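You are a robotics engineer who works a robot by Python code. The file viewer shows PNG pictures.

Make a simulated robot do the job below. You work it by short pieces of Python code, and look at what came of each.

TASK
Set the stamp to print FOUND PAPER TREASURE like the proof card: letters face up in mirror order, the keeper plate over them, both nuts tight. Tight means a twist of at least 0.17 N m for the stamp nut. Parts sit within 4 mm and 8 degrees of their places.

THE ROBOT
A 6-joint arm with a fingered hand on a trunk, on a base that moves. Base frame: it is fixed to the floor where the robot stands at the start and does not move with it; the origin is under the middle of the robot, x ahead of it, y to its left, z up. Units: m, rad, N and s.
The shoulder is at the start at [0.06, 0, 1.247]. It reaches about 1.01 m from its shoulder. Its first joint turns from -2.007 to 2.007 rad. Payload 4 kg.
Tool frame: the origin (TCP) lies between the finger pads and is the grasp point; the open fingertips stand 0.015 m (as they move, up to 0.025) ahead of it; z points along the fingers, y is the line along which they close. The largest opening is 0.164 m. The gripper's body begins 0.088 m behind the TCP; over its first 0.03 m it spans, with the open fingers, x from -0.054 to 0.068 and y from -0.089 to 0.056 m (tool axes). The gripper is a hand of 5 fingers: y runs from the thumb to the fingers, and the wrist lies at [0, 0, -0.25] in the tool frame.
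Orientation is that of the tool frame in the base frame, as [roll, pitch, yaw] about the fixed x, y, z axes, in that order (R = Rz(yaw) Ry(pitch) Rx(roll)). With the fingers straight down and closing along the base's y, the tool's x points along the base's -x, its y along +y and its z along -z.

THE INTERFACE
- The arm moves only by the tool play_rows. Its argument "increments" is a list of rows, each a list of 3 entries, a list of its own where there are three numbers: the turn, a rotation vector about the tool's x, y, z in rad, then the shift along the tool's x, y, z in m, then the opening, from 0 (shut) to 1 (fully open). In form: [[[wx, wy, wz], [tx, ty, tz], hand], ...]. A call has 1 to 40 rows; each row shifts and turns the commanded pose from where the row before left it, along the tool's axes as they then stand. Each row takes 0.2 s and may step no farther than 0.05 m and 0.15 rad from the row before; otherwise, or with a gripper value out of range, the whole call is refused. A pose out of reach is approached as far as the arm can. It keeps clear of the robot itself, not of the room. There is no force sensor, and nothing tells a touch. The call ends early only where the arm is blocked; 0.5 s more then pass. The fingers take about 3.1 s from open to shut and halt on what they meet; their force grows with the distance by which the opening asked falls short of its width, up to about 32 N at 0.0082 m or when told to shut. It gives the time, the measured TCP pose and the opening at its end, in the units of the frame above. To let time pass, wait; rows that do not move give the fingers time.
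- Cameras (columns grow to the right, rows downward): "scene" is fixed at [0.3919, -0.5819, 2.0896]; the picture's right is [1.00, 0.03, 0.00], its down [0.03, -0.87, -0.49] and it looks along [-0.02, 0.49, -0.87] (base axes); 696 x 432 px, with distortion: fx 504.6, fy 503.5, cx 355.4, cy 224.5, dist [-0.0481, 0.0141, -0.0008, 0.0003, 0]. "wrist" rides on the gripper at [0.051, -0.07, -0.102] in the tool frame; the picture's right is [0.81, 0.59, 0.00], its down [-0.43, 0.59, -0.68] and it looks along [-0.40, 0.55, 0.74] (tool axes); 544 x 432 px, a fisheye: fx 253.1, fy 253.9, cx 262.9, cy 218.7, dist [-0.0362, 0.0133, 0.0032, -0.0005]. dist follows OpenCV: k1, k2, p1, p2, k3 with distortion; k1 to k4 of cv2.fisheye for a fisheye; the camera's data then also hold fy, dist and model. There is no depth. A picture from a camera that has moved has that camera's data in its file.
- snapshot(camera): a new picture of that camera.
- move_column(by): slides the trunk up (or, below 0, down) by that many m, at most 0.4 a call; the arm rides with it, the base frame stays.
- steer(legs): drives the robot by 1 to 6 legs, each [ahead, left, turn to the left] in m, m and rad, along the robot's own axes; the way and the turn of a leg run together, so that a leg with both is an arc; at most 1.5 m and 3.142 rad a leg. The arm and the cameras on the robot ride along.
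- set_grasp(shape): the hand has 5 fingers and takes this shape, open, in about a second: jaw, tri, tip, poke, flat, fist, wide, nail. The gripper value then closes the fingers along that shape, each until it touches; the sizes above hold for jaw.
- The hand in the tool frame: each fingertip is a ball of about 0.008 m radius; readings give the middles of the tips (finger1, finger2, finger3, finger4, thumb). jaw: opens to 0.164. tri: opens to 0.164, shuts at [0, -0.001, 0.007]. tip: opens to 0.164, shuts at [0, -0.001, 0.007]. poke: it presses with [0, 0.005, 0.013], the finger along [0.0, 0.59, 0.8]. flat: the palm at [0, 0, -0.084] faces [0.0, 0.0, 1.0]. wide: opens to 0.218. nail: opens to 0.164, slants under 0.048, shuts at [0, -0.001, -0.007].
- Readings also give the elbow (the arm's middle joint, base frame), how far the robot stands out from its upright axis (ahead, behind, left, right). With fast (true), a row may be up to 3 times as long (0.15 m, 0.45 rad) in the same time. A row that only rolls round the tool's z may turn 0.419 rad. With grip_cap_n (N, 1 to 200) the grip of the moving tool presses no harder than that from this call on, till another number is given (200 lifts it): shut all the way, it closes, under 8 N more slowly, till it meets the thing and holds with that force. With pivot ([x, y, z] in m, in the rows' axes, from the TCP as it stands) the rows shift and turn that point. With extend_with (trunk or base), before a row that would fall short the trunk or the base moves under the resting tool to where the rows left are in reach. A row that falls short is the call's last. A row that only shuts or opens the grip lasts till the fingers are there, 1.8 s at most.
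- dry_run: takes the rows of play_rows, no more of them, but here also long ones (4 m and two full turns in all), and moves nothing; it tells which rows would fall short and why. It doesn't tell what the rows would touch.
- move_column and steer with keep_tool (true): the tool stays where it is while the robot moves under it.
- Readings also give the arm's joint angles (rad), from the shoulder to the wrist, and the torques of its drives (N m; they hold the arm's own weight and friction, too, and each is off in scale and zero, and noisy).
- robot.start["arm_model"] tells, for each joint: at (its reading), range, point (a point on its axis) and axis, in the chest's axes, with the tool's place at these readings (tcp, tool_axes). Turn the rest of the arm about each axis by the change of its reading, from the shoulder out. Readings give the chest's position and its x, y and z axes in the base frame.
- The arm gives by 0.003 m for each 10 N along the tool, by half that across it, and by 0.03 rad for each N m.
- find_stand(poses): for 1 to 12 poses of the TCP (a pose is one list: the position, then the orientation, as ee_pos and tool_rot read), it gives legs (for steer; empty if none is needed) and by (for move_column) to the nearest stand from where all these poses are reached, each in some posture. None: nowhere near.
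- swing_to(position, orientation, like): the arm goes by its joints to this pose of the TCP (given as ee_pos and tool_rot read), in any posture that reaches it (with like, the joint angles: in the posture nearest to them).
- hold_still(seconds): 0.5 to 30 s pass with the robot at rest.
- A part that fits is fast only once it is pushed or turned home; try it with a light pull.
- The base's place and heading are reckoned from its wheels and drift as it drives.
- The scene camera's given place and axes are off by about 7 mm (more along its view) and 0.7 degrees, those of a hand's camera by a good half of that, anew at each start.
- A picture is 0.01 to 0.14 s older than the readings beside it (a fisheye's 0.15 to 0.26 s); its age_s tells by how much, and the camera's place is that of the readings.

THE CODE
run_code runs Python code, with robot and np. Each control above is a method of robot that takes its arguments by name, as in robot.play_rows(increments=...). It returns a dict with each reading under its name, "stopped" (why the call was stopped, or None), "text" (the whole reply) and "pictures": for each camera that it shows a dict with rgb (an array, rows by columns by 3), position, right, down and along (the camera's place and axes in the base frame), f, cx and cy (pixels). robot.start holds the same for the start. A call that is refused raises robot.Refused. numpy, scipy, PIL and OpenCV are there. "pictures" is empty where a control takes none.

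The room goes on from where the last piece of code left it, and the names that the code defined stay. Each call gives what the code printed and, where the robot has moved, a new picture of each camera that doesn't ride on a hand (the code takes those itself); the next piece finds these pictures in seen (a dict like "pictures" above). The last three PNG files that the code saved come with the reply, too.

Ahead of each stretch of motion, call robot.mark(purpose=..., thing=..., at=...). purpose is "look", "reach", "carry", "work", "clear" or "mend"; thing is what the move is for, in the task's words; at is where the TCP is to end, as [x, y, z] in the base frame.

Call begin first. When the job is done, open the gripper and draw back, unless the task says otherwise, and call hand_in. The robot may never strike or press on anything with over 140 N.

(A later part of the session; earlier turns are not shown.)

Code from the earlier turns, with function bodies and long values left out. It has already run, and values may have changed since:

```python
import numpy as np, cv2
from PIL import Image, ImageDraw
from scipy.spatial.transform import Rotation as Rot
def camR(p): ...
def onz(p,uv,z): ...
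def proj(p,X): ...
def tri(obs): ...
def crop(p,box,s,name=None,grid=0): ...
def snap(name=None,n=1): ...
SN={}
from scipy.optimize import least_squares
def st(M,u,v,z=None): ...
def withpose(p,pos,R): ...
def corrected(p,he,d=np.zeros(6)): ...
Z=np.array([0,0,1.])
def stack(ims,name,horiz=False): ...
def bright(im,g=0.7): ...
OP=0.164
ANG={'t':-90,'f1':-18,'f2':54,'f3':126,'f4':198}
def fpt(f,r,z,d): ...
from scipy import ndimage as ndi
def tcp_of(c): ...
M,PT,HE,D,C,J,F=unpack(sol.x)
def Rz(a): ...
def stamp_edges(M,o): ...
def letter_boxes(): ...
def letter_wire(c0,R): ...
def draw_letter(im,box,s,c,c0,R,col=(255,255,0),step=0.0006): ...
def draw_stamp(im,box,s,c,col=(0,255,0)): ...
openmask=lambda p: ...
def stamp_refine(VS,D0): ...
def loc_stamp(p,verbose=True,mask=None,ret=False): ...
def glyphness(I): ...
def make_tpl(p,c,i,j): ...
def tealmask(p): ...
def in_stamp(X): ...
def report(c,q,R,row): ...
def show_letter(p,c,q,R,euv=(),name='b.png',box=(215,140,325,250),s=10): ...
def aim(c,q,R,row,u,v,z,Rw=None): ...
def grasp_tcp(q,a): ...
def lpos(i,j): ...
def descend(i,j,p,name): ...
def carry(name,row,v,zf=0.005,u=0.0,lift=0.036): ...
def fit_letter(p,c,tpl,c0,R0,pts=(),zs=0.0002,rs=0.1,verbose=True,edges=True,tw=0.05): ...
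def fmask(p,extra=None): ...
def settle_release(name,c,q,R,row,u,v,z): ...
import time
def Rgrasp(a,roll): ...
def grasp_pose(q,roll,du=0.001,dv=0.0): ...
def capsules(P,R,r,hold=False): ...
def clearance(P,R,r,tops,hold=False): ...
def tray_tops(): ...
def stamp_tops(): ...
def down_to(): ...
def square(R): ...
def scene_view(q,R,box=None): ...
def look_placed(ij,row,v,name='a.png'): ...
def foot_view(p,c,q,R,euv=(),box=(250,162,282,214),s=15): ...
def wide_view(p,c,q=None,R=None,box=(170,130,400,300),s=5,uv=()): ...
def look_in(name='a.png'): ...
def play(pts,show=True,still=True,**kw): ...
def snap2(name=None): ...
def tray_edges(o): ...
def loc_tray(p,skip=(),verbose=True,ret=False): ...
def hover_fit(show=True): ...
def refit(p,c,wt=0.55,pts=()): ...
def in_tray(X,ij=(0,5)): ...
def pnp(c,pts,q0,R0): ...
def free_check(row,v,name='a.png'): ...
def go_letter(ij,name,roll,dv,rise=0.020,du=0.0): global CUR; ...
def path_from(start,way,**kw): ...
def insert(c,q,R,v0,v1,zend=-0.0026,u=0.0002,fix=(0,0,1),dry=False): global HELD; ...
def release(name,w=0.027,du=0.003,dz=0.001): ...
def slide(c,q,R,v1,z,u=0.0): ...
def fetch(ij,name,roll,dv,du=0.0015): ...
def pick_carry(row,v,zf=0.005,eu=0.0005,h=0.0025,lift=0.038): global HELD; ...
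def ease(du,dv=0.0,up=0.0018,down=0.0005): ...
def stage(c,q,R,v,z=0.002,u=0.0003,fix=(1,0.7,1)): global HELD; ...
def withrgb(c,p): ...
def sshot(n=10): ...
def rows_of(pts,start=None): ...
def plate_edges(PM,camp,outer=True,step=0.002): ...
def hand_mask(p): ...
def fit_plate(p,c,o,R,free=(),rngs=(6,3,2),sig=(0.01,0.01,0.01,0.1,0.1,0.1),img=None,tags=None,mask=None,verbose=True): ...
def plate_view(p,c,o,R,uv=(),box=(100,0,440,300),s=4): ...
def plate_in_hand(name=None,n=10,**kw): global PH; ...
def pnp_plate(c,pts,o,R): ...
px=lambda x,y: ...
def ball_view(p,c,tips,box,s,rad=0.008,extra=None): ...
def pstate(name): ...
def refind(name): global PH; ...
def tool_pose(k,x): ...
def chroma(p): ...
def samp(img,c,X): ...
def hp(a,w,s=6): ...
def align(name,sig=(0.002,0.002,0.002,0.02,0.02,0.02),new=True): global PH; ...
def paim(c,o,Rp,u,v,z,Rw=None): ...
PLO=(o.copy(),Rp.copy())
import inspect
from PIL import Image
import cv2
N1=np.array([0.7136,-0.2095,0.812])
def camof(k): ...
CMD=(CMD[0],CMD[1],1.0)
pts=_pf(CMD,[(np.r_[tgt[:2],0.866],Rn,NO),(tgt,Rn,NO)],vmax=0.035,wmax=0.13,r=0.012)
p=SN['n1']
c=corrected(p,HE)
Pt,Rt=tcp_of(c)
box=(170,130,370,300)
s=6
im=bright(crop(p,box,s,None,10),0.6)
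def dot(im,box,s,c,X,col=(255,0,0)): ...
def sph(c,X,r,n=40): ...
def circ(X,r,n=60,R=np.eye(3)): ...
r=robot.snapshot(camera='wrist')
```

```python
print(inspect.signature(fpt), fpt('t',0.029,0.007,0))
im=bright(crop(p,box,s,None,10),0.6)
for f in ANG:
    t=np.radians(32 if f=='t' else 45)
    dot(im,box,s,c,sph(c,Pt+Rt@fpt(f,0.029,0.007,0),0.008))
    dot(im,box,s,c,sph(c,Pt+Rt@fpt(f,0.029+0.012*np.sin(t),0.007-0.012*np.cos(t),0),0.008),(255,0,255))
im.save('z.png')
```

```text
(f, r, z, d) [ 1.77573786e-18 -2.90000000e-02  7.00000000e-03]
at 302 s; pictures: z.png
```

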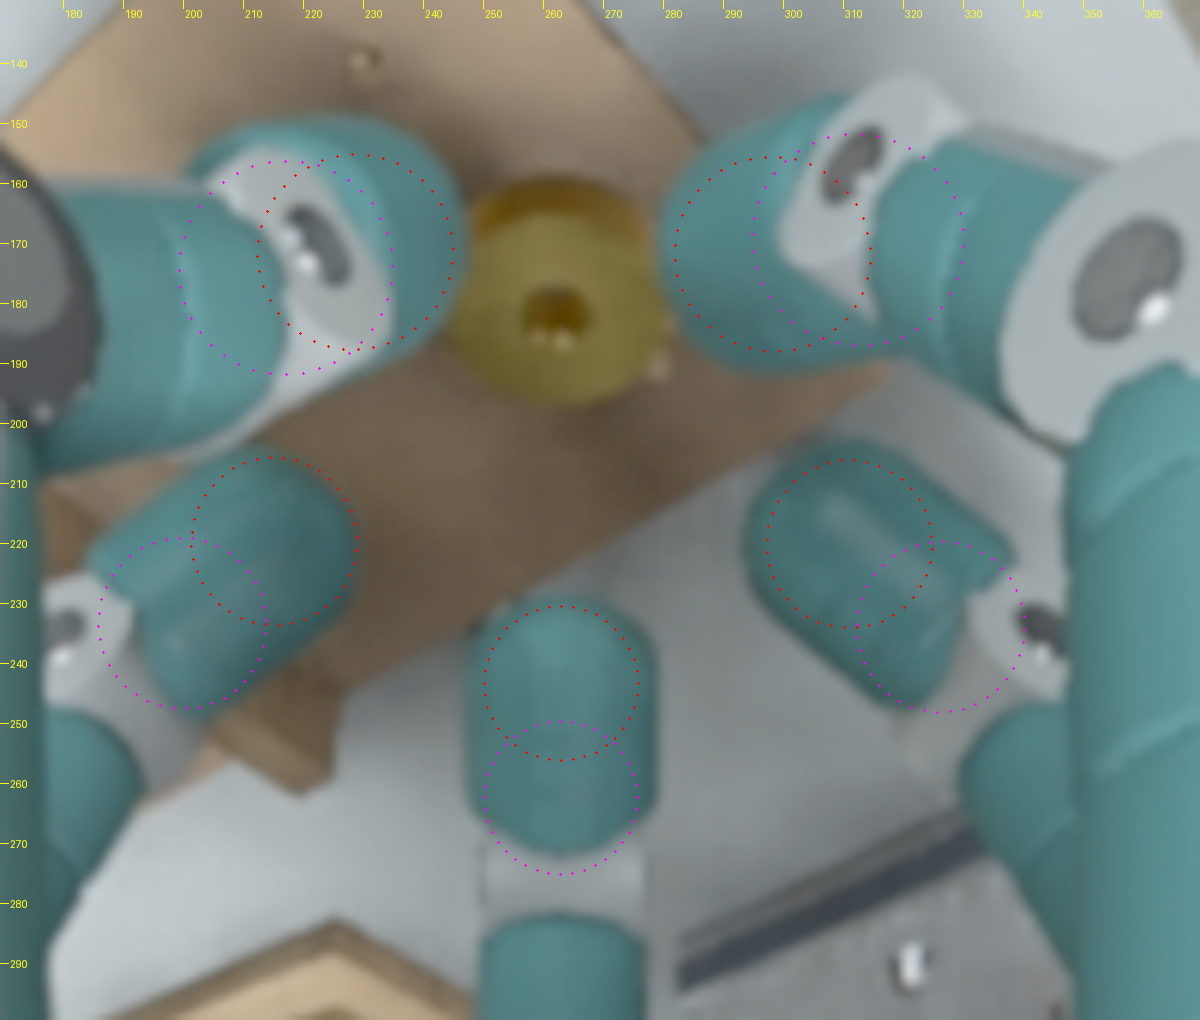

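```python
def nut_draw(p,c,X,Rn=0.012,H=0.009,hw=26,s=12,rh=0.003,g=0.6):
    uv=proj(c,X[None])[0].round().astype(int); box=(uv[0]-hw,uv[1]-hw,uv[0]+hw,uv[1]+hw)
    im=bright(crop(p,box,s,None,0),g)
    dot(im,box,s,c,circ(X,Rn),(255,0,0)); dot(im,box,s,c,circ(X,rh,20),(255,0,0))
    B_=circ(X-H*Z,Rn); v=((B_-X)[:,:2]@(c['position']-X)[:2])>0; dot(im,box,s,c,B_[v],(0,255,255))
    return im
obs_=[(c,(262.3,182.2)),(C['w2'],(202-30+183/6-.5,120-30+180/6-.5))]
X=tri(obs_); print(X)
X=X[0] if isinstance(X,tuple) else X
for z in (0.812,0.813,0.814): print(z,onz(c,np.array([[262.3,182.2]]),z))
Xn=onz(c,np.array([[262.3,182.2]]),0.813).reshape(3)
stack([nut_draw(p,c,Xn),nut_draw(SN['w2'],C['w2'],Xn)],'z.png',True)
```

```text
(array([ 0.71324594, -0.20885943,  0.81394675]), [0.0003072380481368549, 0.0003072380481368008])
0.812 [[ 0.71428873 -0.20769809  0.812     ]]
0.813 [[ 0.71391841 -0.20829623  0.813     ]]
0.814 [[ 0.71354809 -0.20889436  0.814     ]]
at 302 s; pictures: z.png
```

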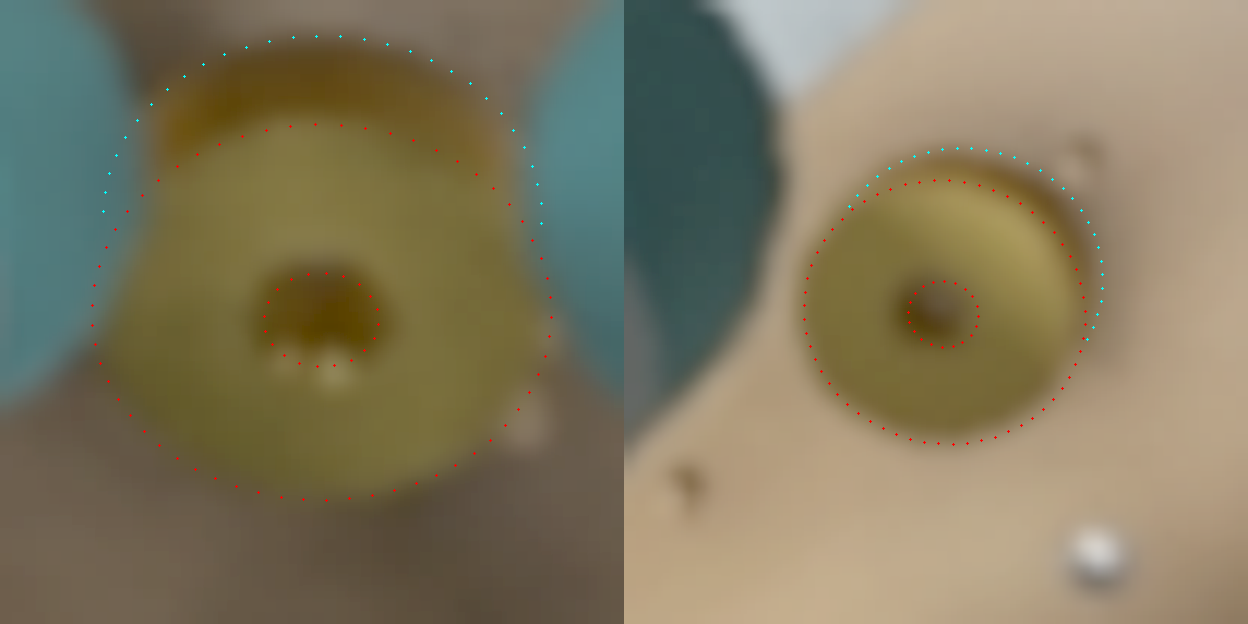

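```python
print(PLO, M)
def reg_plate(p,verbose=True):
    pass
ims=[]
CR={}
for k in ('t3','t6','r3','r5'):
    try: CR[k]=loc_stamp(SN[k])
    except Exception as e: print(k,e)
CR['w3']=C['w3']; CR['d0']=C['d0']
for z in (0.812,0.814):
    Xn=onz(c,np.array([[262.3,182.2]]),z).reshape(3)
    ims.append(np.hstack([np.array(nut_draw(SN[k],CR[k],Xn,H=0.008,hw=18,s=8)) for k in ('t3','t6','r3','r5','w3')]))
Image.fromarray(np.vstack(ims)).save('z.png')
```

```text
(array([6.97585016e-01, 3.39931543e-04, 8.13346949e-01]), array([[ 0.98153849, -0.19126144, -0.00112049],
       [ 0.19125383,  0.98152828, -0.00492006],
       [ 0.00204081,  0.00461493,  0.99998727]])) {'sx': 0.6987700372124901, 'sy': 0.0005630475539313846, 'sa': 0.18385749549852468, 'sz': 0.810289909441205, 'sp': 0.033205724390354435, 'sw': 0.023148392791578768, 'L5': 0.07775754994078374, 'L8': 0.12398734764392999, 'bf': 0.05645904510232837, 'bn': 0.056107012744388916, 'bv': 0.08863228783693074, 'tx': np.float64(0.8886609483489308), 'ty': np.float64(0.009809018846333395), 'ta': np.float64(0.13922253985592742), 'lz': np.float64(0.8282874570744803), 'pu': np.float64(0.04194606180944692), 'pv': np.float64(0.036135465422868294), 'tz': np.float64(0.8066310308270598), 'tu': np.float64(0.08812560670416315), 'tv': np.float64(0.11215222685975838), 'sd': 0.005549990981099941}
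stamp fix 12 [ 0.1 -1.5  0.  -0.  -0.  -0. ] med px 0.08
stamp fix 14 [-0.9 -1.  -0.1 -0.   0.  -0. ] med px 0.09
stamp fix 16 [-1.8  0.1 -0.2  0.   0.  -0. ] med px 0.05
stamp fix 13 [-3.  -0.6 -0.2 -0.   0.  -0. ] med px 0.08
at 302 s; pictures: z.png
```

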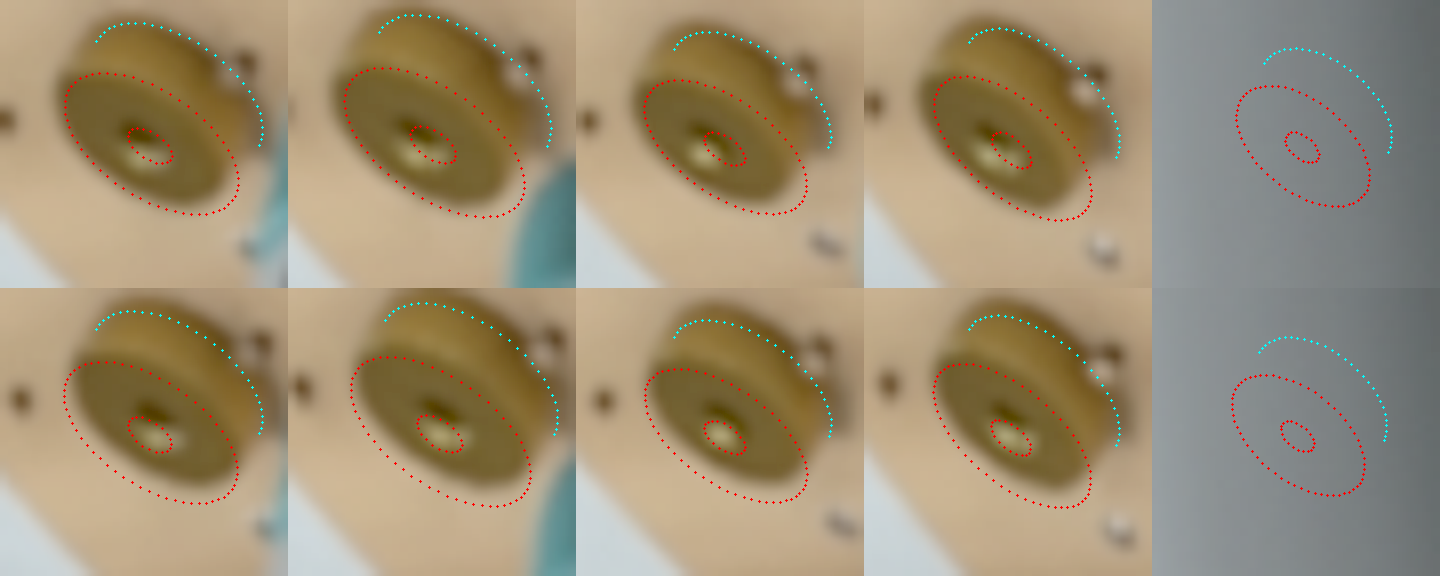

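```python
Xn=onz(c,np.array([[262.3,182.2]]),0.8122).reshape(3); print(Xn)
want=np.r_[Xn[:2],0.8192]; tgt=CMD[0]+want-Pt; print(tgt)
NO=0.036/OP
robot.mark(purpose='reach',thing='nut 1',at=list(want))
a0=CMD[0].copy(); g0=CMD[2]
pts=[(np.r_[a0[:2]+(tgt-a0)[:2]*min(1,s_*1.8),a0[2]+(tgt-a0)[2]*s_],CMD[1],g0+(NO-g0)*min(1,s_*2.5)) for s_ in (0.15,0.45,0.75,0.93,1.0)]
r=play(pts); print(r['fingertips'],r['joint angles'],r['joint torques'])
time.sleep(0.4); p=snap('n2',8); c=corrected(p,HE); Pt,Rt=tcp_of(c); print(Pt)
stack([nut_draw(p,c,Xn,H=0.008,hw=60,s=8)],'z.png',True)
```

```text
[ 0.71421467 -0.20781772  0.8122    ]
[ 0.71485267 -0.21083962  0.81779852]
t 304.2 pos [ 0.7131 -0.2077  0.8199] err mm [-1.8  3.1  2.1] rot err [ 0.0048 -0.0026 -0.0026] open 0.0372
[[0.024, -0.008, 0.0053], [0.0146, 0.0205, 0.0065], [-0.015, 0.0193, 0.0056], [-0.0239, -0.0081, 0.0073], [0.0002, -0.0256, 0.0061]] [0.328, 0.819, 0.0, 2.126, 0.028, 0.194, -2.004] [1.18, -16.56, 0.3, -2.9, -0.08, 0.01, -0.13]
[ 0.7130192  -0.20807285  0.82028513]
at 304 s; pictures: scene, z.png
```

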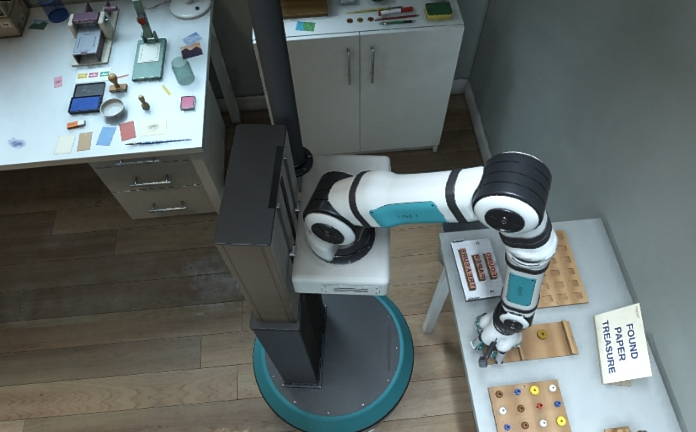

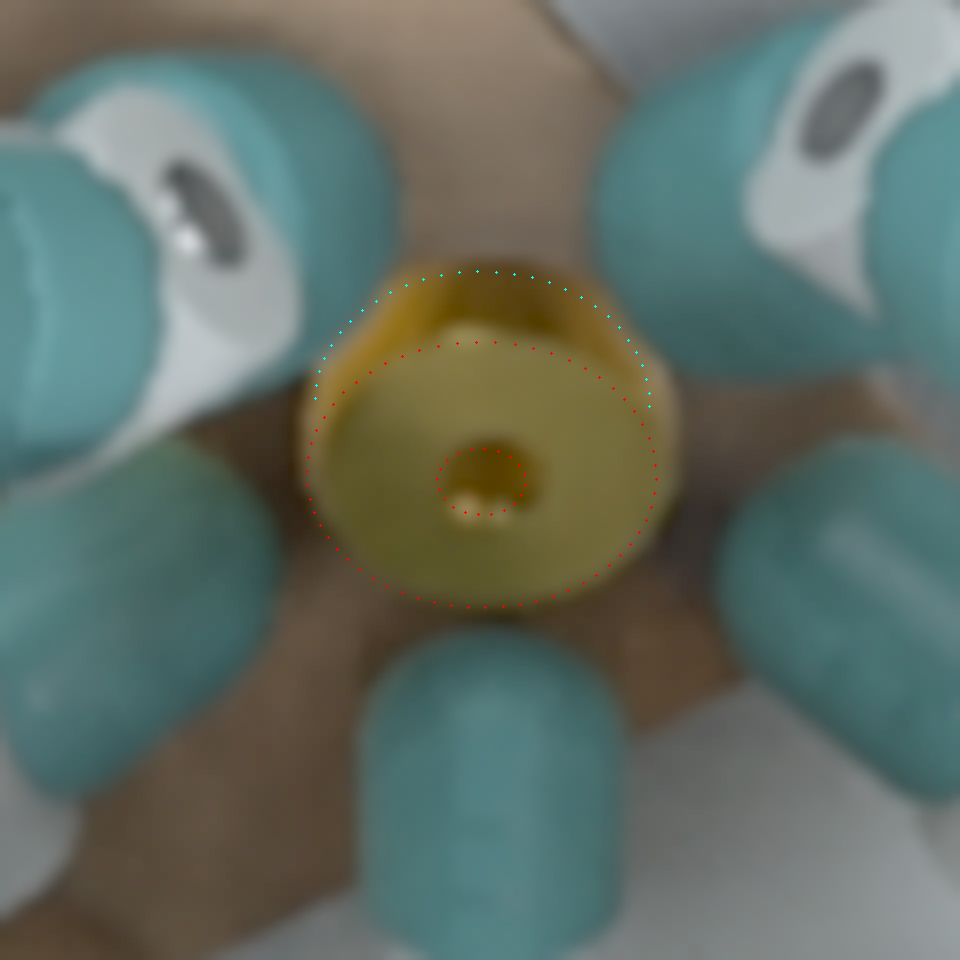

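```python
NC=0.010/OP
t1=CMD[0]+[0.0006,0,-0.0014]
robot.mark(purpose='reach',thing='nut 1',at=[0.7137,-0.2078,0.8186])
r=play([(t1,CMD[1],NO),(t1,CMD[1],NC)],still=False,grip_cap_n=7); print(r['fingertips'],r['joint angles'],r['joint torques'])
time.sleep(0.4); p=snap('n3',8); c=corrected(p,HE); Pt,Rt=tcp_of(c); print(Pt)
stack([nut_draw(p,c,Xn,H=0.008,hw=60,s=8)],'z.png',True)
```

```text
t 305.2 pos [ 0.7136 -0.2091  0.8211] err mm [-1.9  1.7  4.7] rot err [ 0.0037 -0.0007 -0.0026] open 0.0175
[[0.024, -0.0075, 0.0085], [0.0113, 0.0149, 0.0081], [-0.011, 0.0147, 0.0078], [-0.0159, -0.0054, 0.0084], [0.0002, -0.0179, 0.0081]] [0.328, 0.815, 0.0, 2.124, 0.019, 0.201, -1.993] [0.7, -13.42, -0.12, -3.46, 0.18, -0.38, -0.25]
[ 0.71473365 -0.2071658   0.82120636]
at 305 s; pictures: scene, z.png
```

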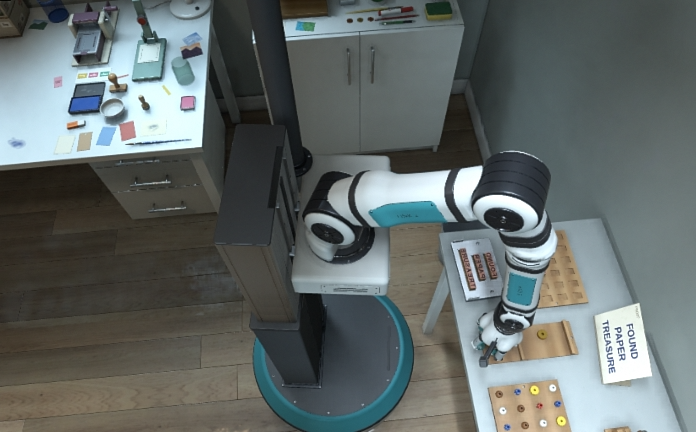

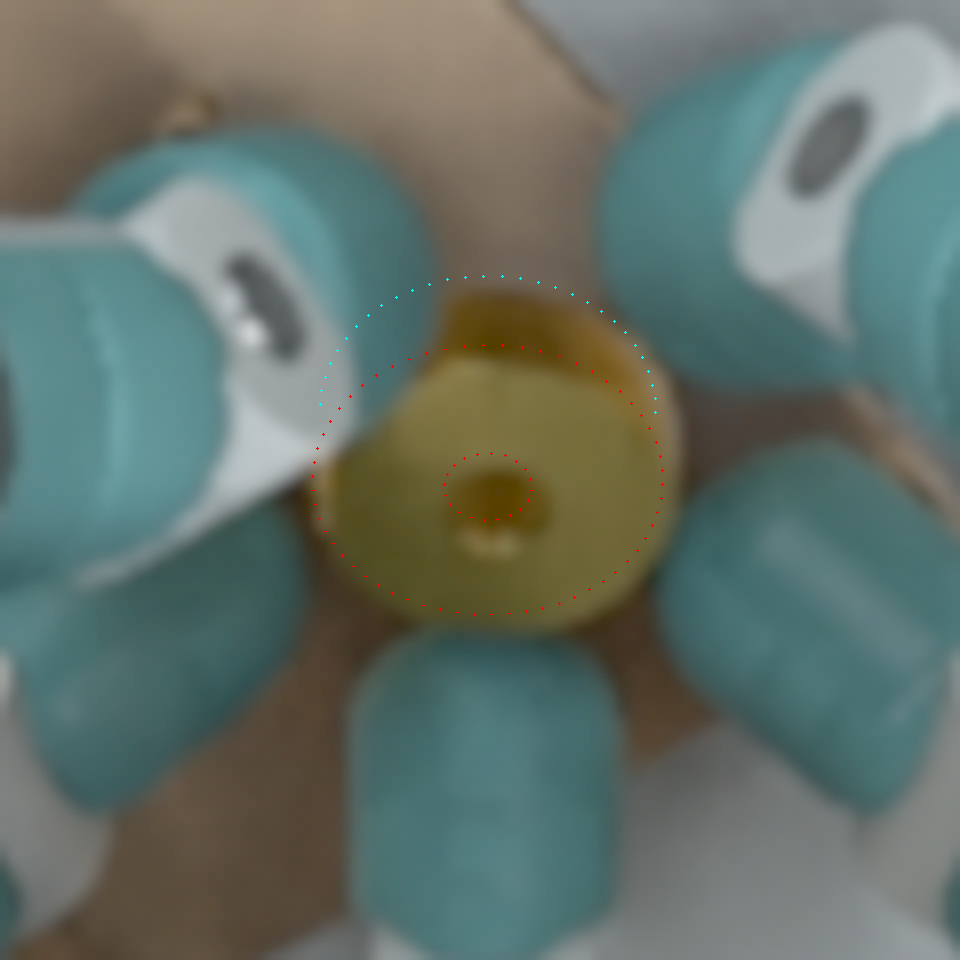

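```python
SR=st(M,0.0171,-0.075); SL=st(M,0.0173,0.0744); print(SR,SL)
robot.mark(purpose='carry',thing='nut 1',at=[SR[0],SR[1],0.835])
a0=CMD[0].copy()
r=play([(a0+[0,0,z],CMD[1],NC) for z in (0.005,0.012,0.020,0.027)],still=False); print(r['fingertips'],r['joint torques'])
time.sleep(0.4); p=snap('n4',8); c=corrected(p,HE); Pt,Rt=tcp_of(c); print(Pt)
stack([nut_draw(p,c,Pt+Rt@[0,0,0.008],H=0.008,hw=60,s=8)],'z.png',True)
```

```text
[ 0.72929359 -0.0700466   0.81028991] [0.7021764  0.07687194 0.81028991]
t 306.5 pos [ 0.7143 -0.2079  0.8415] err mm [-1.2  2.9 -1.9] rot err [ 0.0048 -0.0026 -0.0026] open 0.012
[[0.0148, -0.0058, 0.0058], [0.0083, 0.011, 0.0066], [-0.0079, 0.011, 0.0056], [-0.0146, -0.0046, 0.0061], [0.0005, -0.0135, 0.0059]] [1.37, -16.27, 0.2, -3.95, 0.04, 0.13, -0.14]
[ 0.71383914 -0.20680992  0.84273051]
at 307 s; pictures: scene, z.png
```

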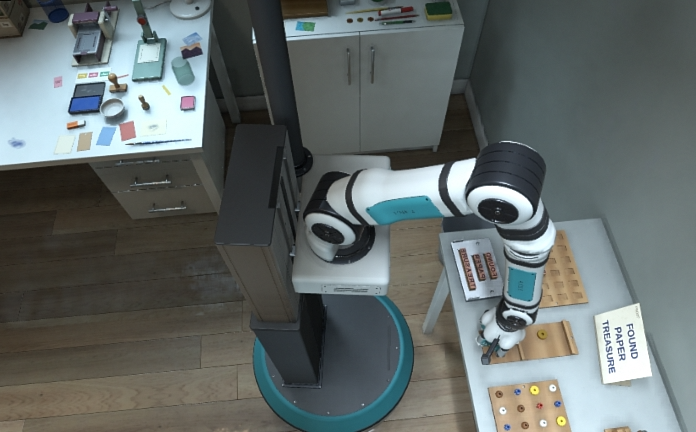

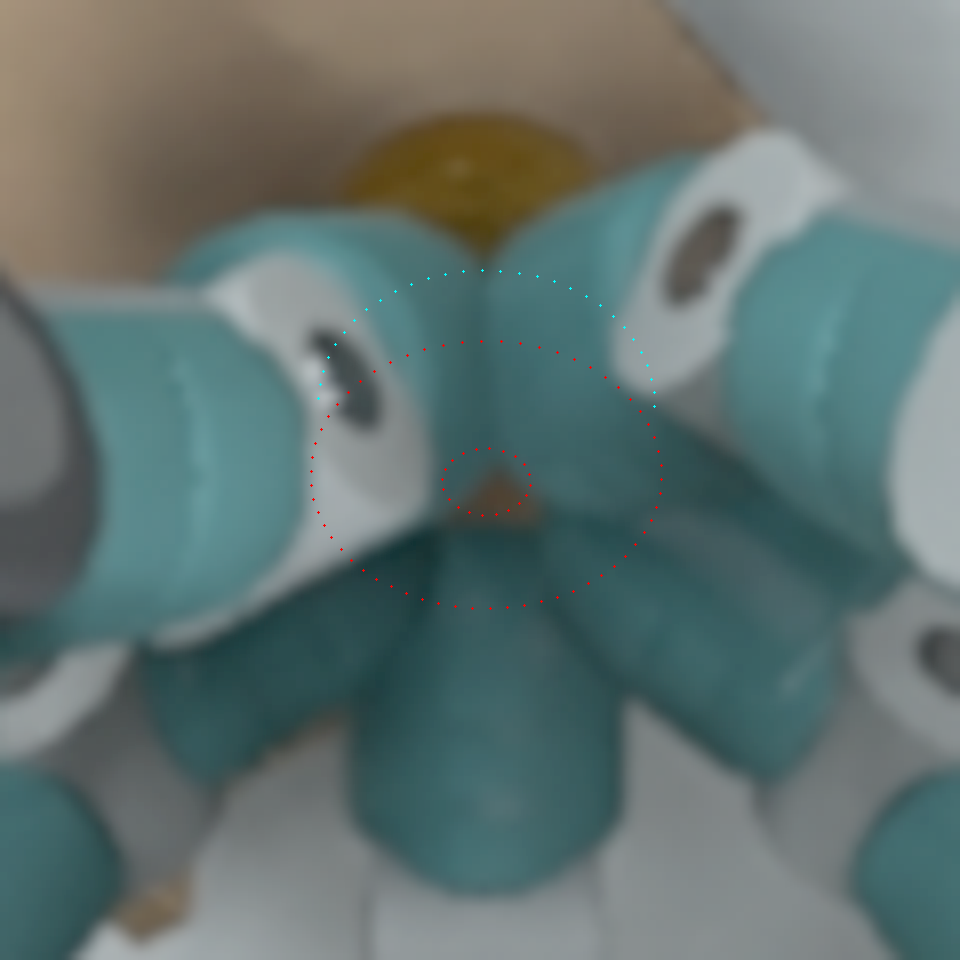

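```python
for k in ('p2','p3','p6','p7','p8','p10','p12'): print(k,SN[k]['opening'],(SN[k]['tips']*1e3).round(1).tolist())
p=SN['n3']; c=corrected(p,HE); Pt,Rt=tcp_of(c)
uv0=proj(c,Xn[None])[0].round().astype(int); print(uv0)
px=np.array([[uv0[0]-60+500/8-.5,uv0[1]-60+507/8-.5]])
for z in (0.810,0.811,0.812,0.813):
    X=onz(c,px,z).reshape(3); L=Rt.T@(X-Pt); print(z,(L*1e3).round(1),(np.linalg.norm(p['tips'][:,:2]-L[:2],axis=1)*1e3).round(1))
X=onz(c,px,0.812).reshape(3)
box=(uv0[0]-60,uv0[1]-60,uv0[0]+60,uv0[1]+60); s=8
im=nut_draw(p,c,X,H=0.008,hw=60,s=8); uv1=proj(c,X[None])[0].round().astype(int); box=(uv1[0]-60,uv1[1]-60,uv1[0]+60,uv1[1]+60)
for tp in p['tips']: dot(im,box,s,c,sph(c,Pt+Rt@tp,0.008),(255,255,0))
im.save('z.png')
Image.fromarray(cv2.resize(SN['n4']['rgb'],None,fx=2,fy=2,interpolation=cv2.INTER_CUBIC)).save('n4.png')
```

```text
p2 0.1101 [[102.2, -32.8, -2.5], [37.8, 50.6, 4.9], [-35.8, 49.2, 6.0], [-104.2, -32.9, -3.2], [-0.3, -65.6, 7.6]]
p3 0.1117 [[110.9, -35.8, -8.9], [37.0, 52.5, 5.9], [-36.7, 50.4, 5.4], [-107.4, -34.1, -6.4], [-0.3, -65.6, 7.6]]
p6 0.1375 [[112.7, -35.8, -9.6], [45.0, 62.4, 7.4], [-45.1, 61.2, 6.4], [-111.8, -35.3, -10.2], [0.0, -77.3, 7.4]]
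p7 0.1144 [[102.8, -33.4, -3.1], [37.3, 52.3, 7.0], [-37.7, 52.1, 6.0], [-99.9, -31.4, -1.3], [-0.2, -69.0, 6.5]]
p8 0.1142 [[102.9, -32.9, -2.2], [38.9, 51.9, 6.8], [-37.5, 51.8, 6.1], [-98.6, -32.3, 0.2], [0.2, -69.3, 7.1]]
p10 0.1141 [[102.9, -32.9, -2.2], [39.7, 50.5, 6.8], [-37.7, 51.2, 6.2], [-98.6, -32.3, 0.2], [0.2, -69.3, 7.1]]
p12 0.1141 [[102.9, -32.9, -2.2], [38.8, 51.4, 6.4], [-37.1, 52.1, 5.5], [-98.6, -32.3, 0.2], [0.2, -69.3, 7.1]]
[263 204]
0.81 [-0.8  2.8 11.2] [26.9 17.1 15.6 17.2 20.8]
0.811 [-0.4  2.1 10.2] [26.2 17.3 16.5 17.3 20. ]
0.812 [0.1 1.4 9.2] [25.5 17.5 17.3 17.4 19.3]
0.813 [0.6 0.7 8.2] [24.8 17.7 18.2 17.6 18.6]
at 307 s; pictures: z.png, n4.png
```

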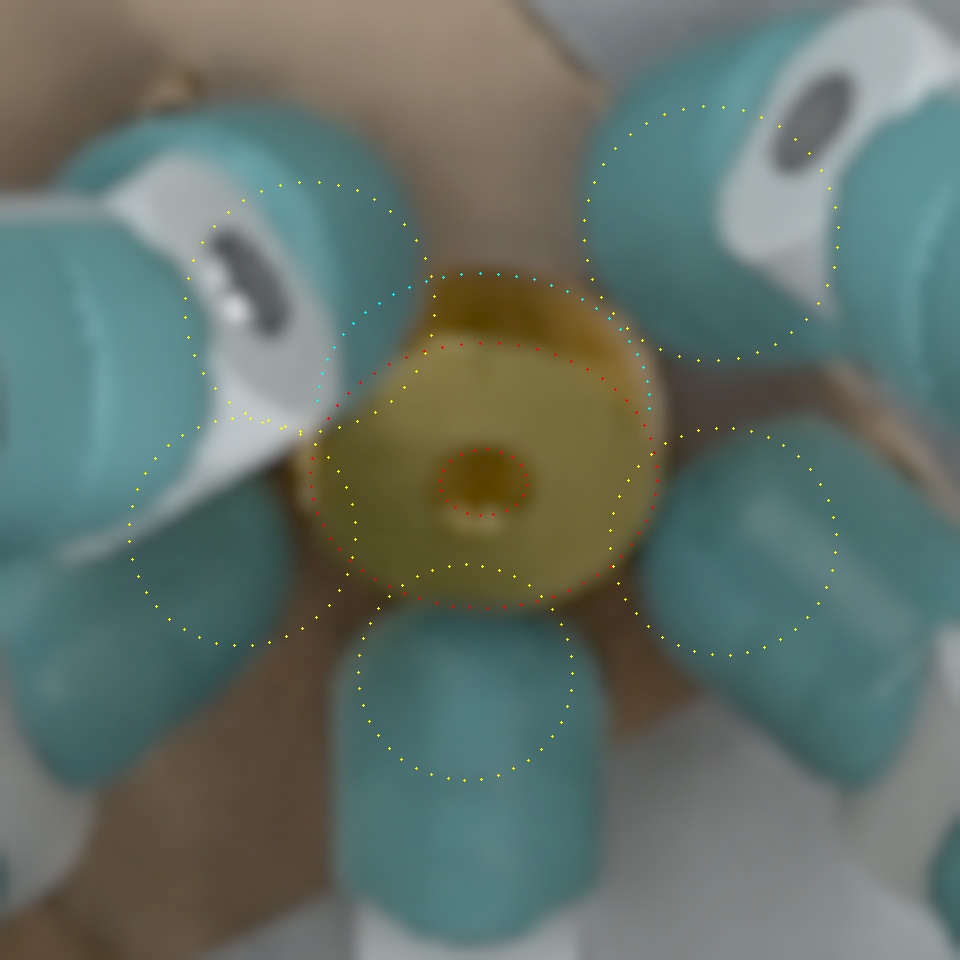

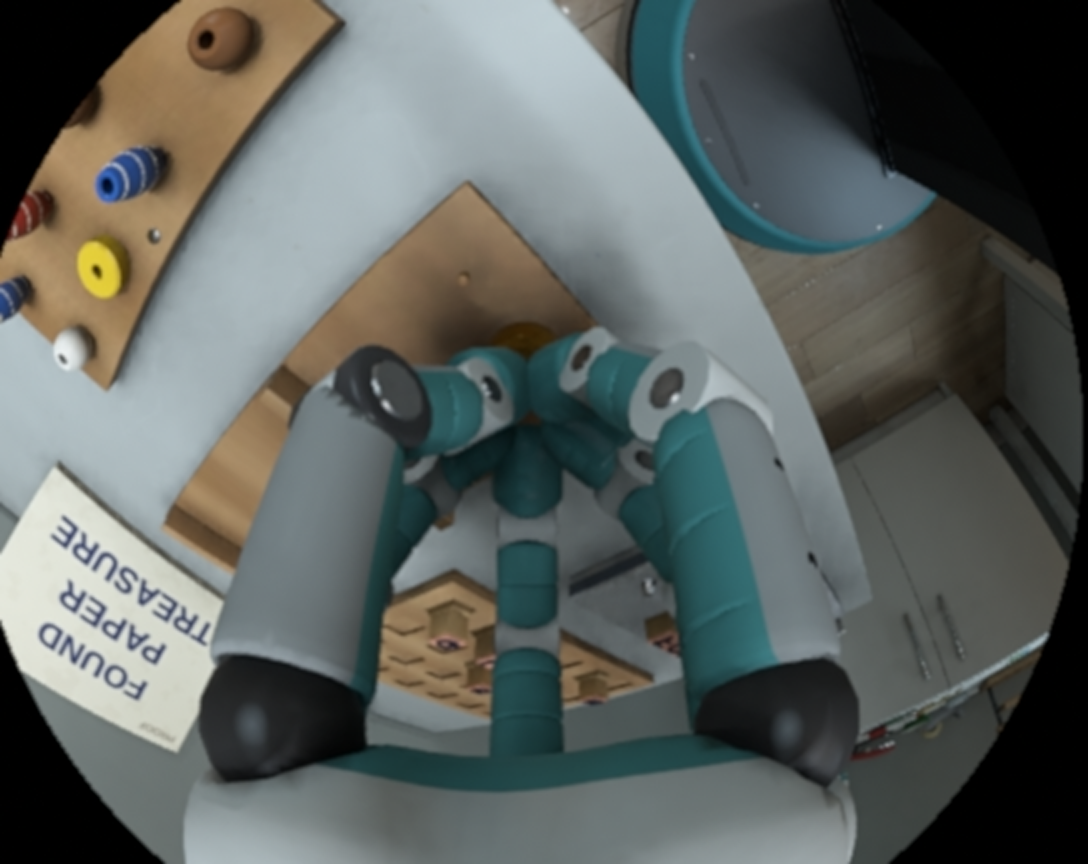

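```python
robot.mark(purpose='mend',thing='nut 1',at=[0.7142,-0.2075,0.8206])
a0=CMD[0].copy(); NO=0.036/OP
r=play([(a0,CMD[1],NO),(a0-[0,0,0.005],CMD[1],NO),(a0-[0,0,0.012],CMD[1],NO),(a0-[0,0,0.014],CMD[1],NO)]); print(r['opening'],r['fingertips'],r['joint torques'])
time.sleep(0.5); p=snap('n5',8); c=corrected(p,HE); Pt,Rt=tcp_of(c); print(Pt)
stack([nut_draw(p,c,Xn,H=0.008,hw=60,s=8)],'z.png',True)
```

```text
t 308.3 pos [ 0.7165 -0.2089  0.8288] err mm [ 1.   1.9 -0.6] rot err [ 0.0048 -0.0026 -0.0026] open 0.0352
0.0352 [[0.024, -0.0082, 0.0055], [0.0148, 0.0204, 0.0059], [-0.0153, 0.021, 0.0074], [-0.0249, -0.0081, 0.0068], [0.0006, -0.026, 0.0071]] [0.9, -17.55, -0.11, -3.37, 0.04, -0.01, -0.08]
[ 0.7150324  -0.20777904  0.82831442]
at 308 s; pictures: scene, z.png
```

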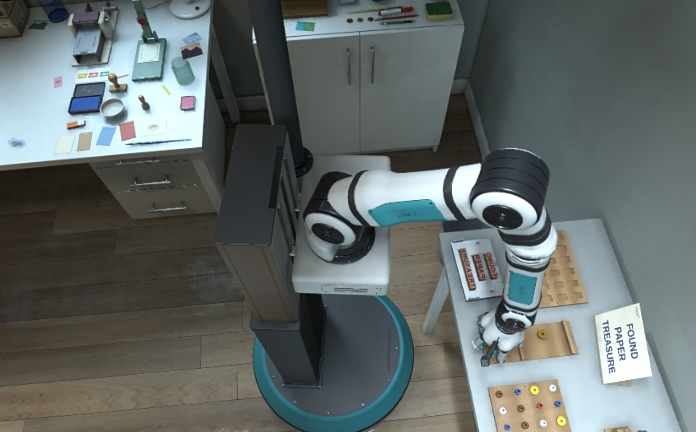

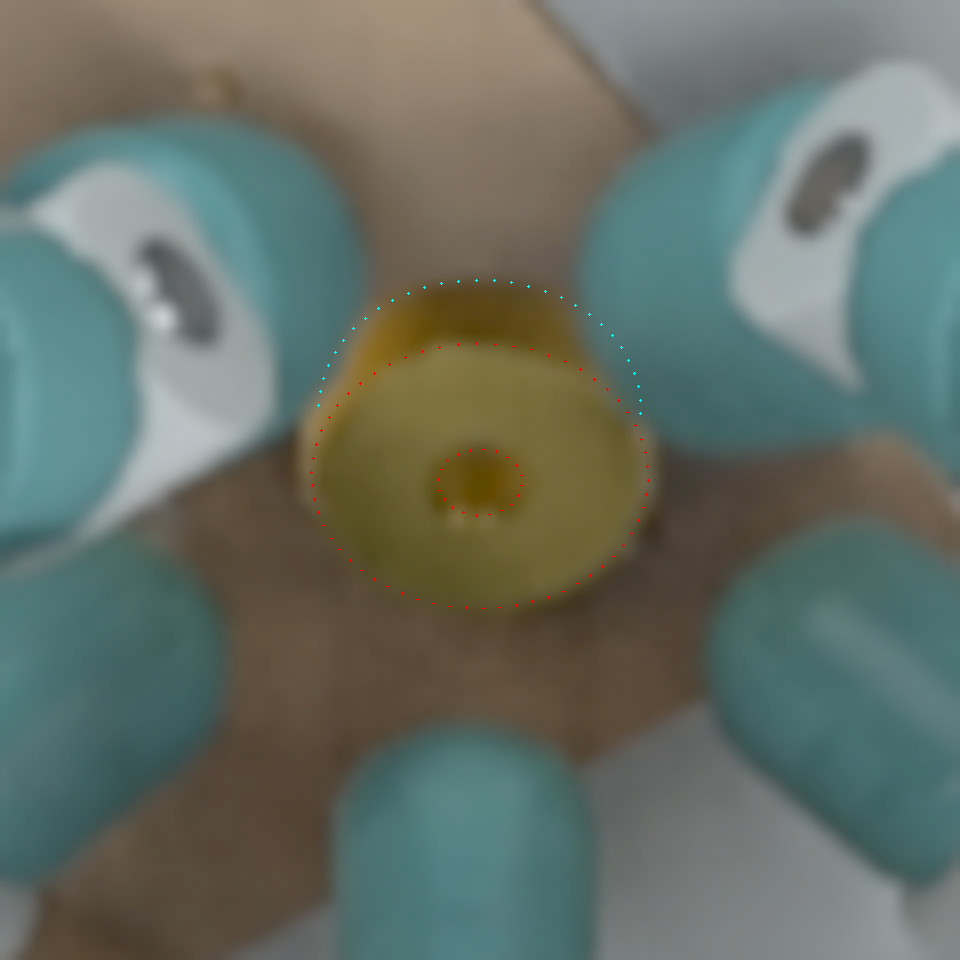

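```python
a0=CMD[0].copy(); dl=np.array([-0.0010,0.0002,-0.0076])
r=play([(a0+dl*s_,CMD[1],NO) for s_ in (0.4,0.85,1.0)]); print(r['opening'],r['fingertips'],r['joint torques'])
time.sleep(0.5); p=snap('n6',8); c=corrected(p,HE); Pt,Rt=tcp_of(c); print(Pt)
def relmove(pa,ca,pb,cb,mask,z=0.8043,rot=False):
    """translation of camera b (correction) so that picture b matches picture a on the plane z"""
    ga=ndi.gaussian_filter(pa['rgb'].astype(np.float32).mean(-1),0.8); gb=ndi.gaussian_filter(pb['rgb'].astype(np.float32).mean(-1),0.8)
    hp_=lambda g:(lambda l:l-ndi.gaussian_filter(l,4))(np.log(g+8))
    ga,gb=hp_(ga),hp_(gb); gm=np.hypot(*np.gradient(ga))
    vv,uu=np.where(mask&(gm>0.01)); X=onz(ca,np.c_[uu,vv].astype(float),z); I0=ga[vv,uu]
    def cam(d): return withpose(cb,cb['position']+d[:3],Rot.from_rotvec(d[3:] if rot else np.zeros(3)).as_matrix()@camR(cb))
    def f(d):
        uv=proj(cam(d),X); return ndi.map_coordinates(gb,[uv[:,1],uv[:,0]],order=1,mode='nearest')-I0
    s_=least_squares(f,np.zeros(6 if rot else 3)+1e-6,x_scale=1e-3,diff_step=None,loss='soft_l1',f_scale=0.02,jac=lambda d:np.array([(f(d+e*1e-4)-f(d-e*1e-4))/2e-4 for e in np.eye(len(d))]).T)
    return cam(s_.x),s_.x,np.sqrt(np.mean(s_.fun**2))/I0.std()
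mk_=np.zeros((432,544),np.uint8)
cv2.fillPoly(mk_,[np.array([(60,150),(120,140),(200,135),(290,125),(260,80),(200,20),(130,20),(70,70),(20,160),(15,200),(70,215)],np.int32)],1)
cv2.fillPoly(mk_,[np.array([(15,255),(85,255),(90,385),(40,340)],np.int32)],0)
cv2.fillPoly(mk_,[np.array([(192,320),(240,300),(240,365),(192,350)],np.int32),np.array([(285,300),(340,290),(340,350),(285,365)],np.int32)],1)
c2_=corrected(SN['n2'],HE)
for k in ('n3','n5','n6'):
    cc_,d_,q_=relmove(SN['n2'],c2_,SN[k],corrected(SN[k],HE),mk_>0); print(k,(d_*1e3).round(2),round(q_,2),'tcp rel n2',((tcp_of(cc_)[0]-tcp_of(c2_)[0])*1e3).round(2))
a_=SN['n2']['rgb'].copy(); a_[mk_==0]//=2
Image.fromarray(np.hstack([a_,p['rgb']])).save('m.png')
stack([nut_draw(p,c,Xn,H=0.008,hw=60,s=8)],'z.png',True)
```

```text
t 309.2 pos [ 0.7164 -0.2094  0.8211] err mm [ 1.9  1.2 -0.7] rot err [ 0.0048 -0.0026 -0.0026] open 0.0352
0.0352 [[0.024, -0.0082, 0.0055], [0.0148, 0.0204, 0.0059], [-0.0153, 0.021, 0.0074], [-0.0249, -0.0081, 0.0068], [0.0006, -0.026, 0.0071]] [0.76, -17.9, -0.06, -3.73, 0.03, 0.12, -0.13]
[ 0.71549302 -0.2081648   0.82180641]
n3 [-1.31 -1.51  0.18] 0.17 tcp rel n2 [ 0.4  -0.6   1.11]
n5 [ 0.41 -0.78  2.17] 0.3 tcp rel n2 [ 2.42 -0.48 10.2 ]
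n6 [-1.66  0.09  0.98] 0.19 tcp rel n2 [ 0.82 -0.01  2.5 ]
at 309 s; pictures: scene, m.png, z.png
```

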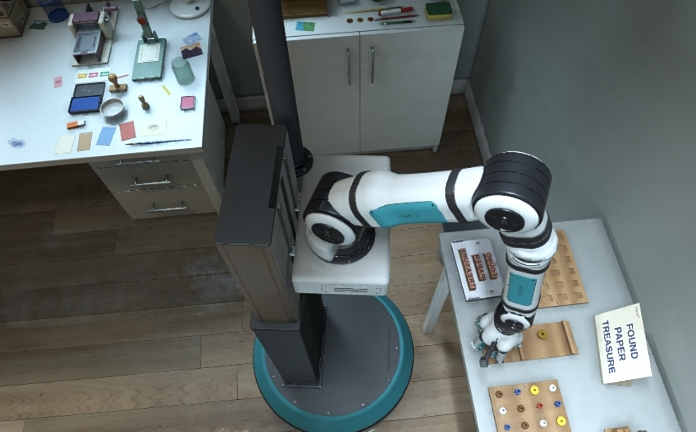

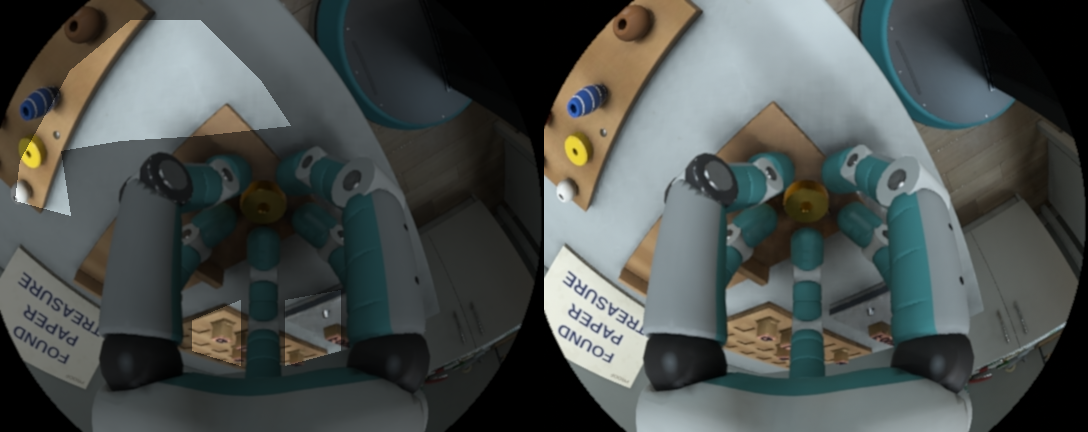

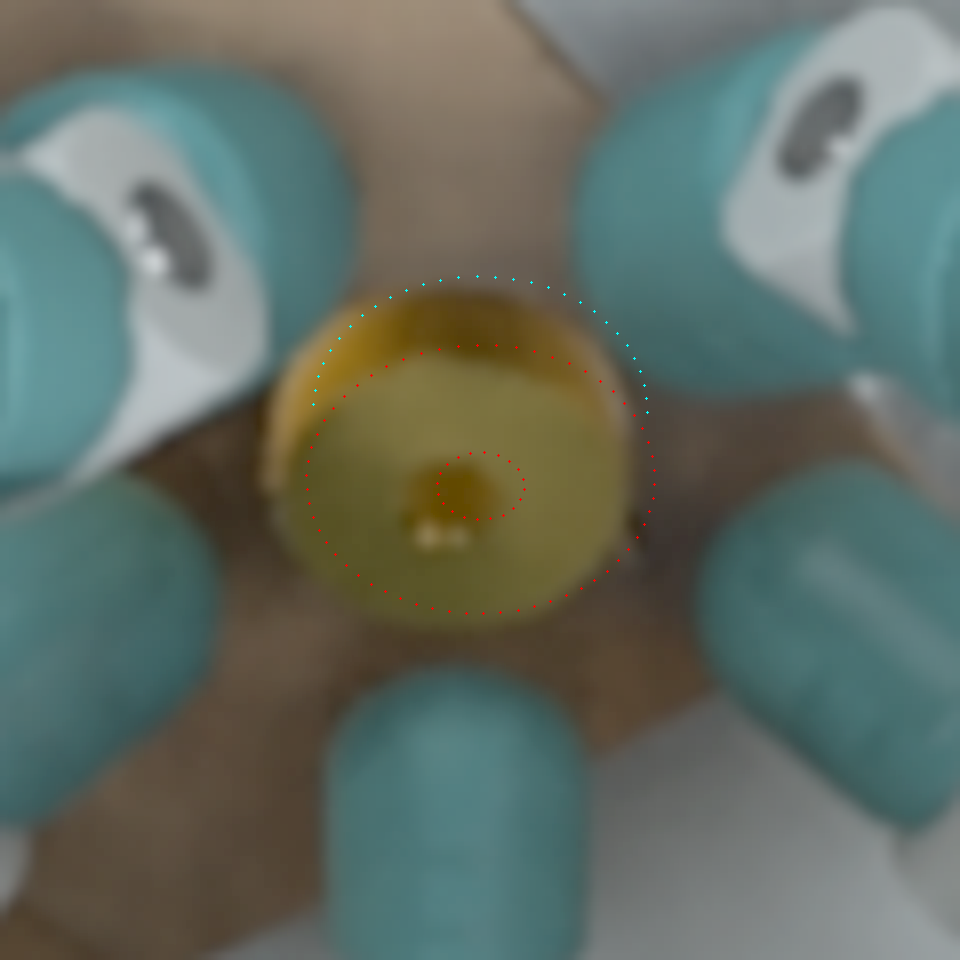

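```python
t1=CMD[0]+[0.0,0,-0.0013]; NC=0.012/OP
r=play([(t1,CMD[1],NO),(t1,CMD[1],NC),(t1,CMD[1],NC),(t1,CMD[1],NC)],still=False,grip_cap_n=6); print(r['opening'],r['fingertips'],r['joint torques'])
time.sleep(0.5); p=snap('n7',8); c=corrected(p,HE); Pt,Rt=tcp_of(c); print(Pt)
cc_,d_,q_=relmove(SN['n2'],c2_,p,c,mk_>0); print((d_*1e3).round(2),round(q_,2),'tcp rel n2',((tcp_of(cc_)[0]-tcp_of(c2_)[0])*1e3).round(2))
Pt,Rt=tcp_of(cc_); X=Pt+Rt@[0,0,0.007]
im=nut_draw(p,cc_,X,H=0.008,hw=60,s=8); uv1=proj(cc_,X[None])[0].round().astype(int); box=(uv1[0]-60,uv1[1]-60,uv1[0]+60,uv1[1]+60)
for tp in p['tips']: dot(im,box,8,cc_,sph(cc_,Pt+Rt@tp,0.008),(255,255,0))
im.save('z.png')
```

```text
t 310.8 pos [ 0.7164 -0.2091  0.8215] err mm [1.9 1.5 1. ] rot err [ 0.0068 -0.0025 -0.0026] open 0.0188
0.0188 [[0.0161, -0.0058, 0.0061], [0.0116, 0.0149, 0.0052], [-0.0113, 0.0149, 0.0066], [-0.0169, -0.005, 0.0068], [0.0002, -0.0174, 0.0071]] [1.24, -17.19, 0.18, -3.61, -0.02, 0.06, -0.15]
[ 0.71551714 -0.20793259  0.82214071]
[-1.    0.15 -0.07] 0.23 tcp rel n2 [1.49 0.29 1.79]
at 311 s; pictures: scene, z.png
```

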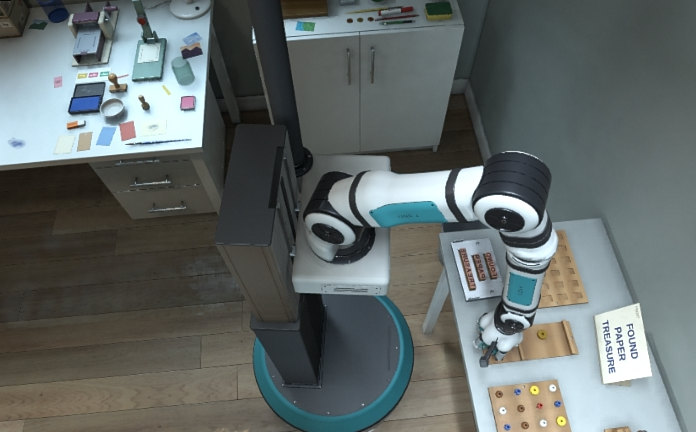

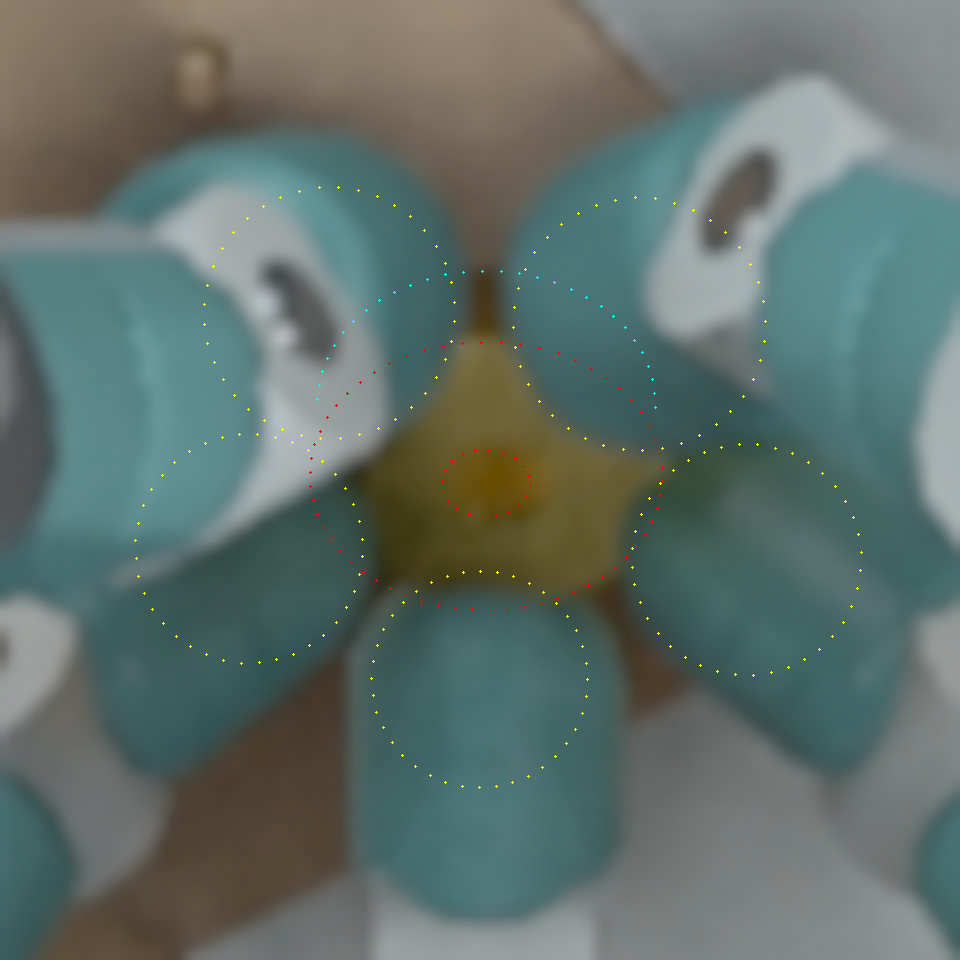

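```python
for k in ('f2','f3','t2c','t3','r3'): print(k,SN[k]['opening'],(SN[k]['tips'][[1,2,4]]*1e3).round(1).tolist())
robot.mark(purpose='carry',thing='nut 1',at=[SR[0],SR[1],0.835])
a0=CMD[0].copy()
r=play([(a0+[0,0,z],CMD[1],NC) for z in (0.003,0.008,0.010)]); print(r['opening'],r['fingertips'],r['joint torques'])
time.sleep(0.3); p=snap('n8',4); c=corrected(p,HE); Pt,Rt=tcp_of(c); print(Pt)
def hand_view(p,c,X=None,name='z.png'):
    Pt,Rt=tcp_of(c); X=Pt+Rt@[0,0,0.008] if X is None else X
    im=nut_draw(p,c,X,H=0.008,hw=60,s=8); uv1=proj(c,X[None])[0].round().astype(int); box=(uv1[0]-60,uv1[1]-60,uv1[0]+60,uv1[1]+60)
    for tp in p['tips']: dot(im,box,8,c,sph(c,Pt+Rt@tp,0.008),(255,255,0))
    if name: im.save(name)
    return im
hand_view(p,c);
```

```text
f2 0.0144 [[8.5, 12.1, 5.6], [-8.1, 10.6, 4.6], [0.4, -15.2, 7.4]]
f3 0.0135 [[8.3, 7.2, 5.1], [-9.0, 12.7, 7.5], [0.4, -13.6, 5.5]]
t2c 0.0159 [[7.2, 7.9, 4.3], [-7.3, 10.9, 7.0], [-0.1, -13.5, 5.0]]
t3 0.0167 [[6.4, 10.9, 3.2], [-9.3, 11.5, 5.9], [0.3, -14.0, 4.3]]
r3 0.0194 [[7.5, 9.0, 3.2], [-6.6, 11.2, 3.1], [0.1, -12.5, 3.7]]
t 311.8 pos [ 0.7138 -0.2097  0.8302] err mm [-0.7  0.9 -0.3] rot err [ 0.0048 -0.0026 -0.0026] open 0.019
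0.019 [[0.0161, -0.0058, 0.0061], [0.0116, 0.0149, 0.0052], [-0.0107, 0.0151, 0.0056], [-0.0169, -0.005, 0.0068], [0.0002, -0.0174, 0.0071]] [0.21, -17.72, -0.08, -4.26, 0.02, 0.09, -0.07]
[ 0.71361922 -0.20877633  0.82930018]
at 312 s; pictures: scene, z.png
```

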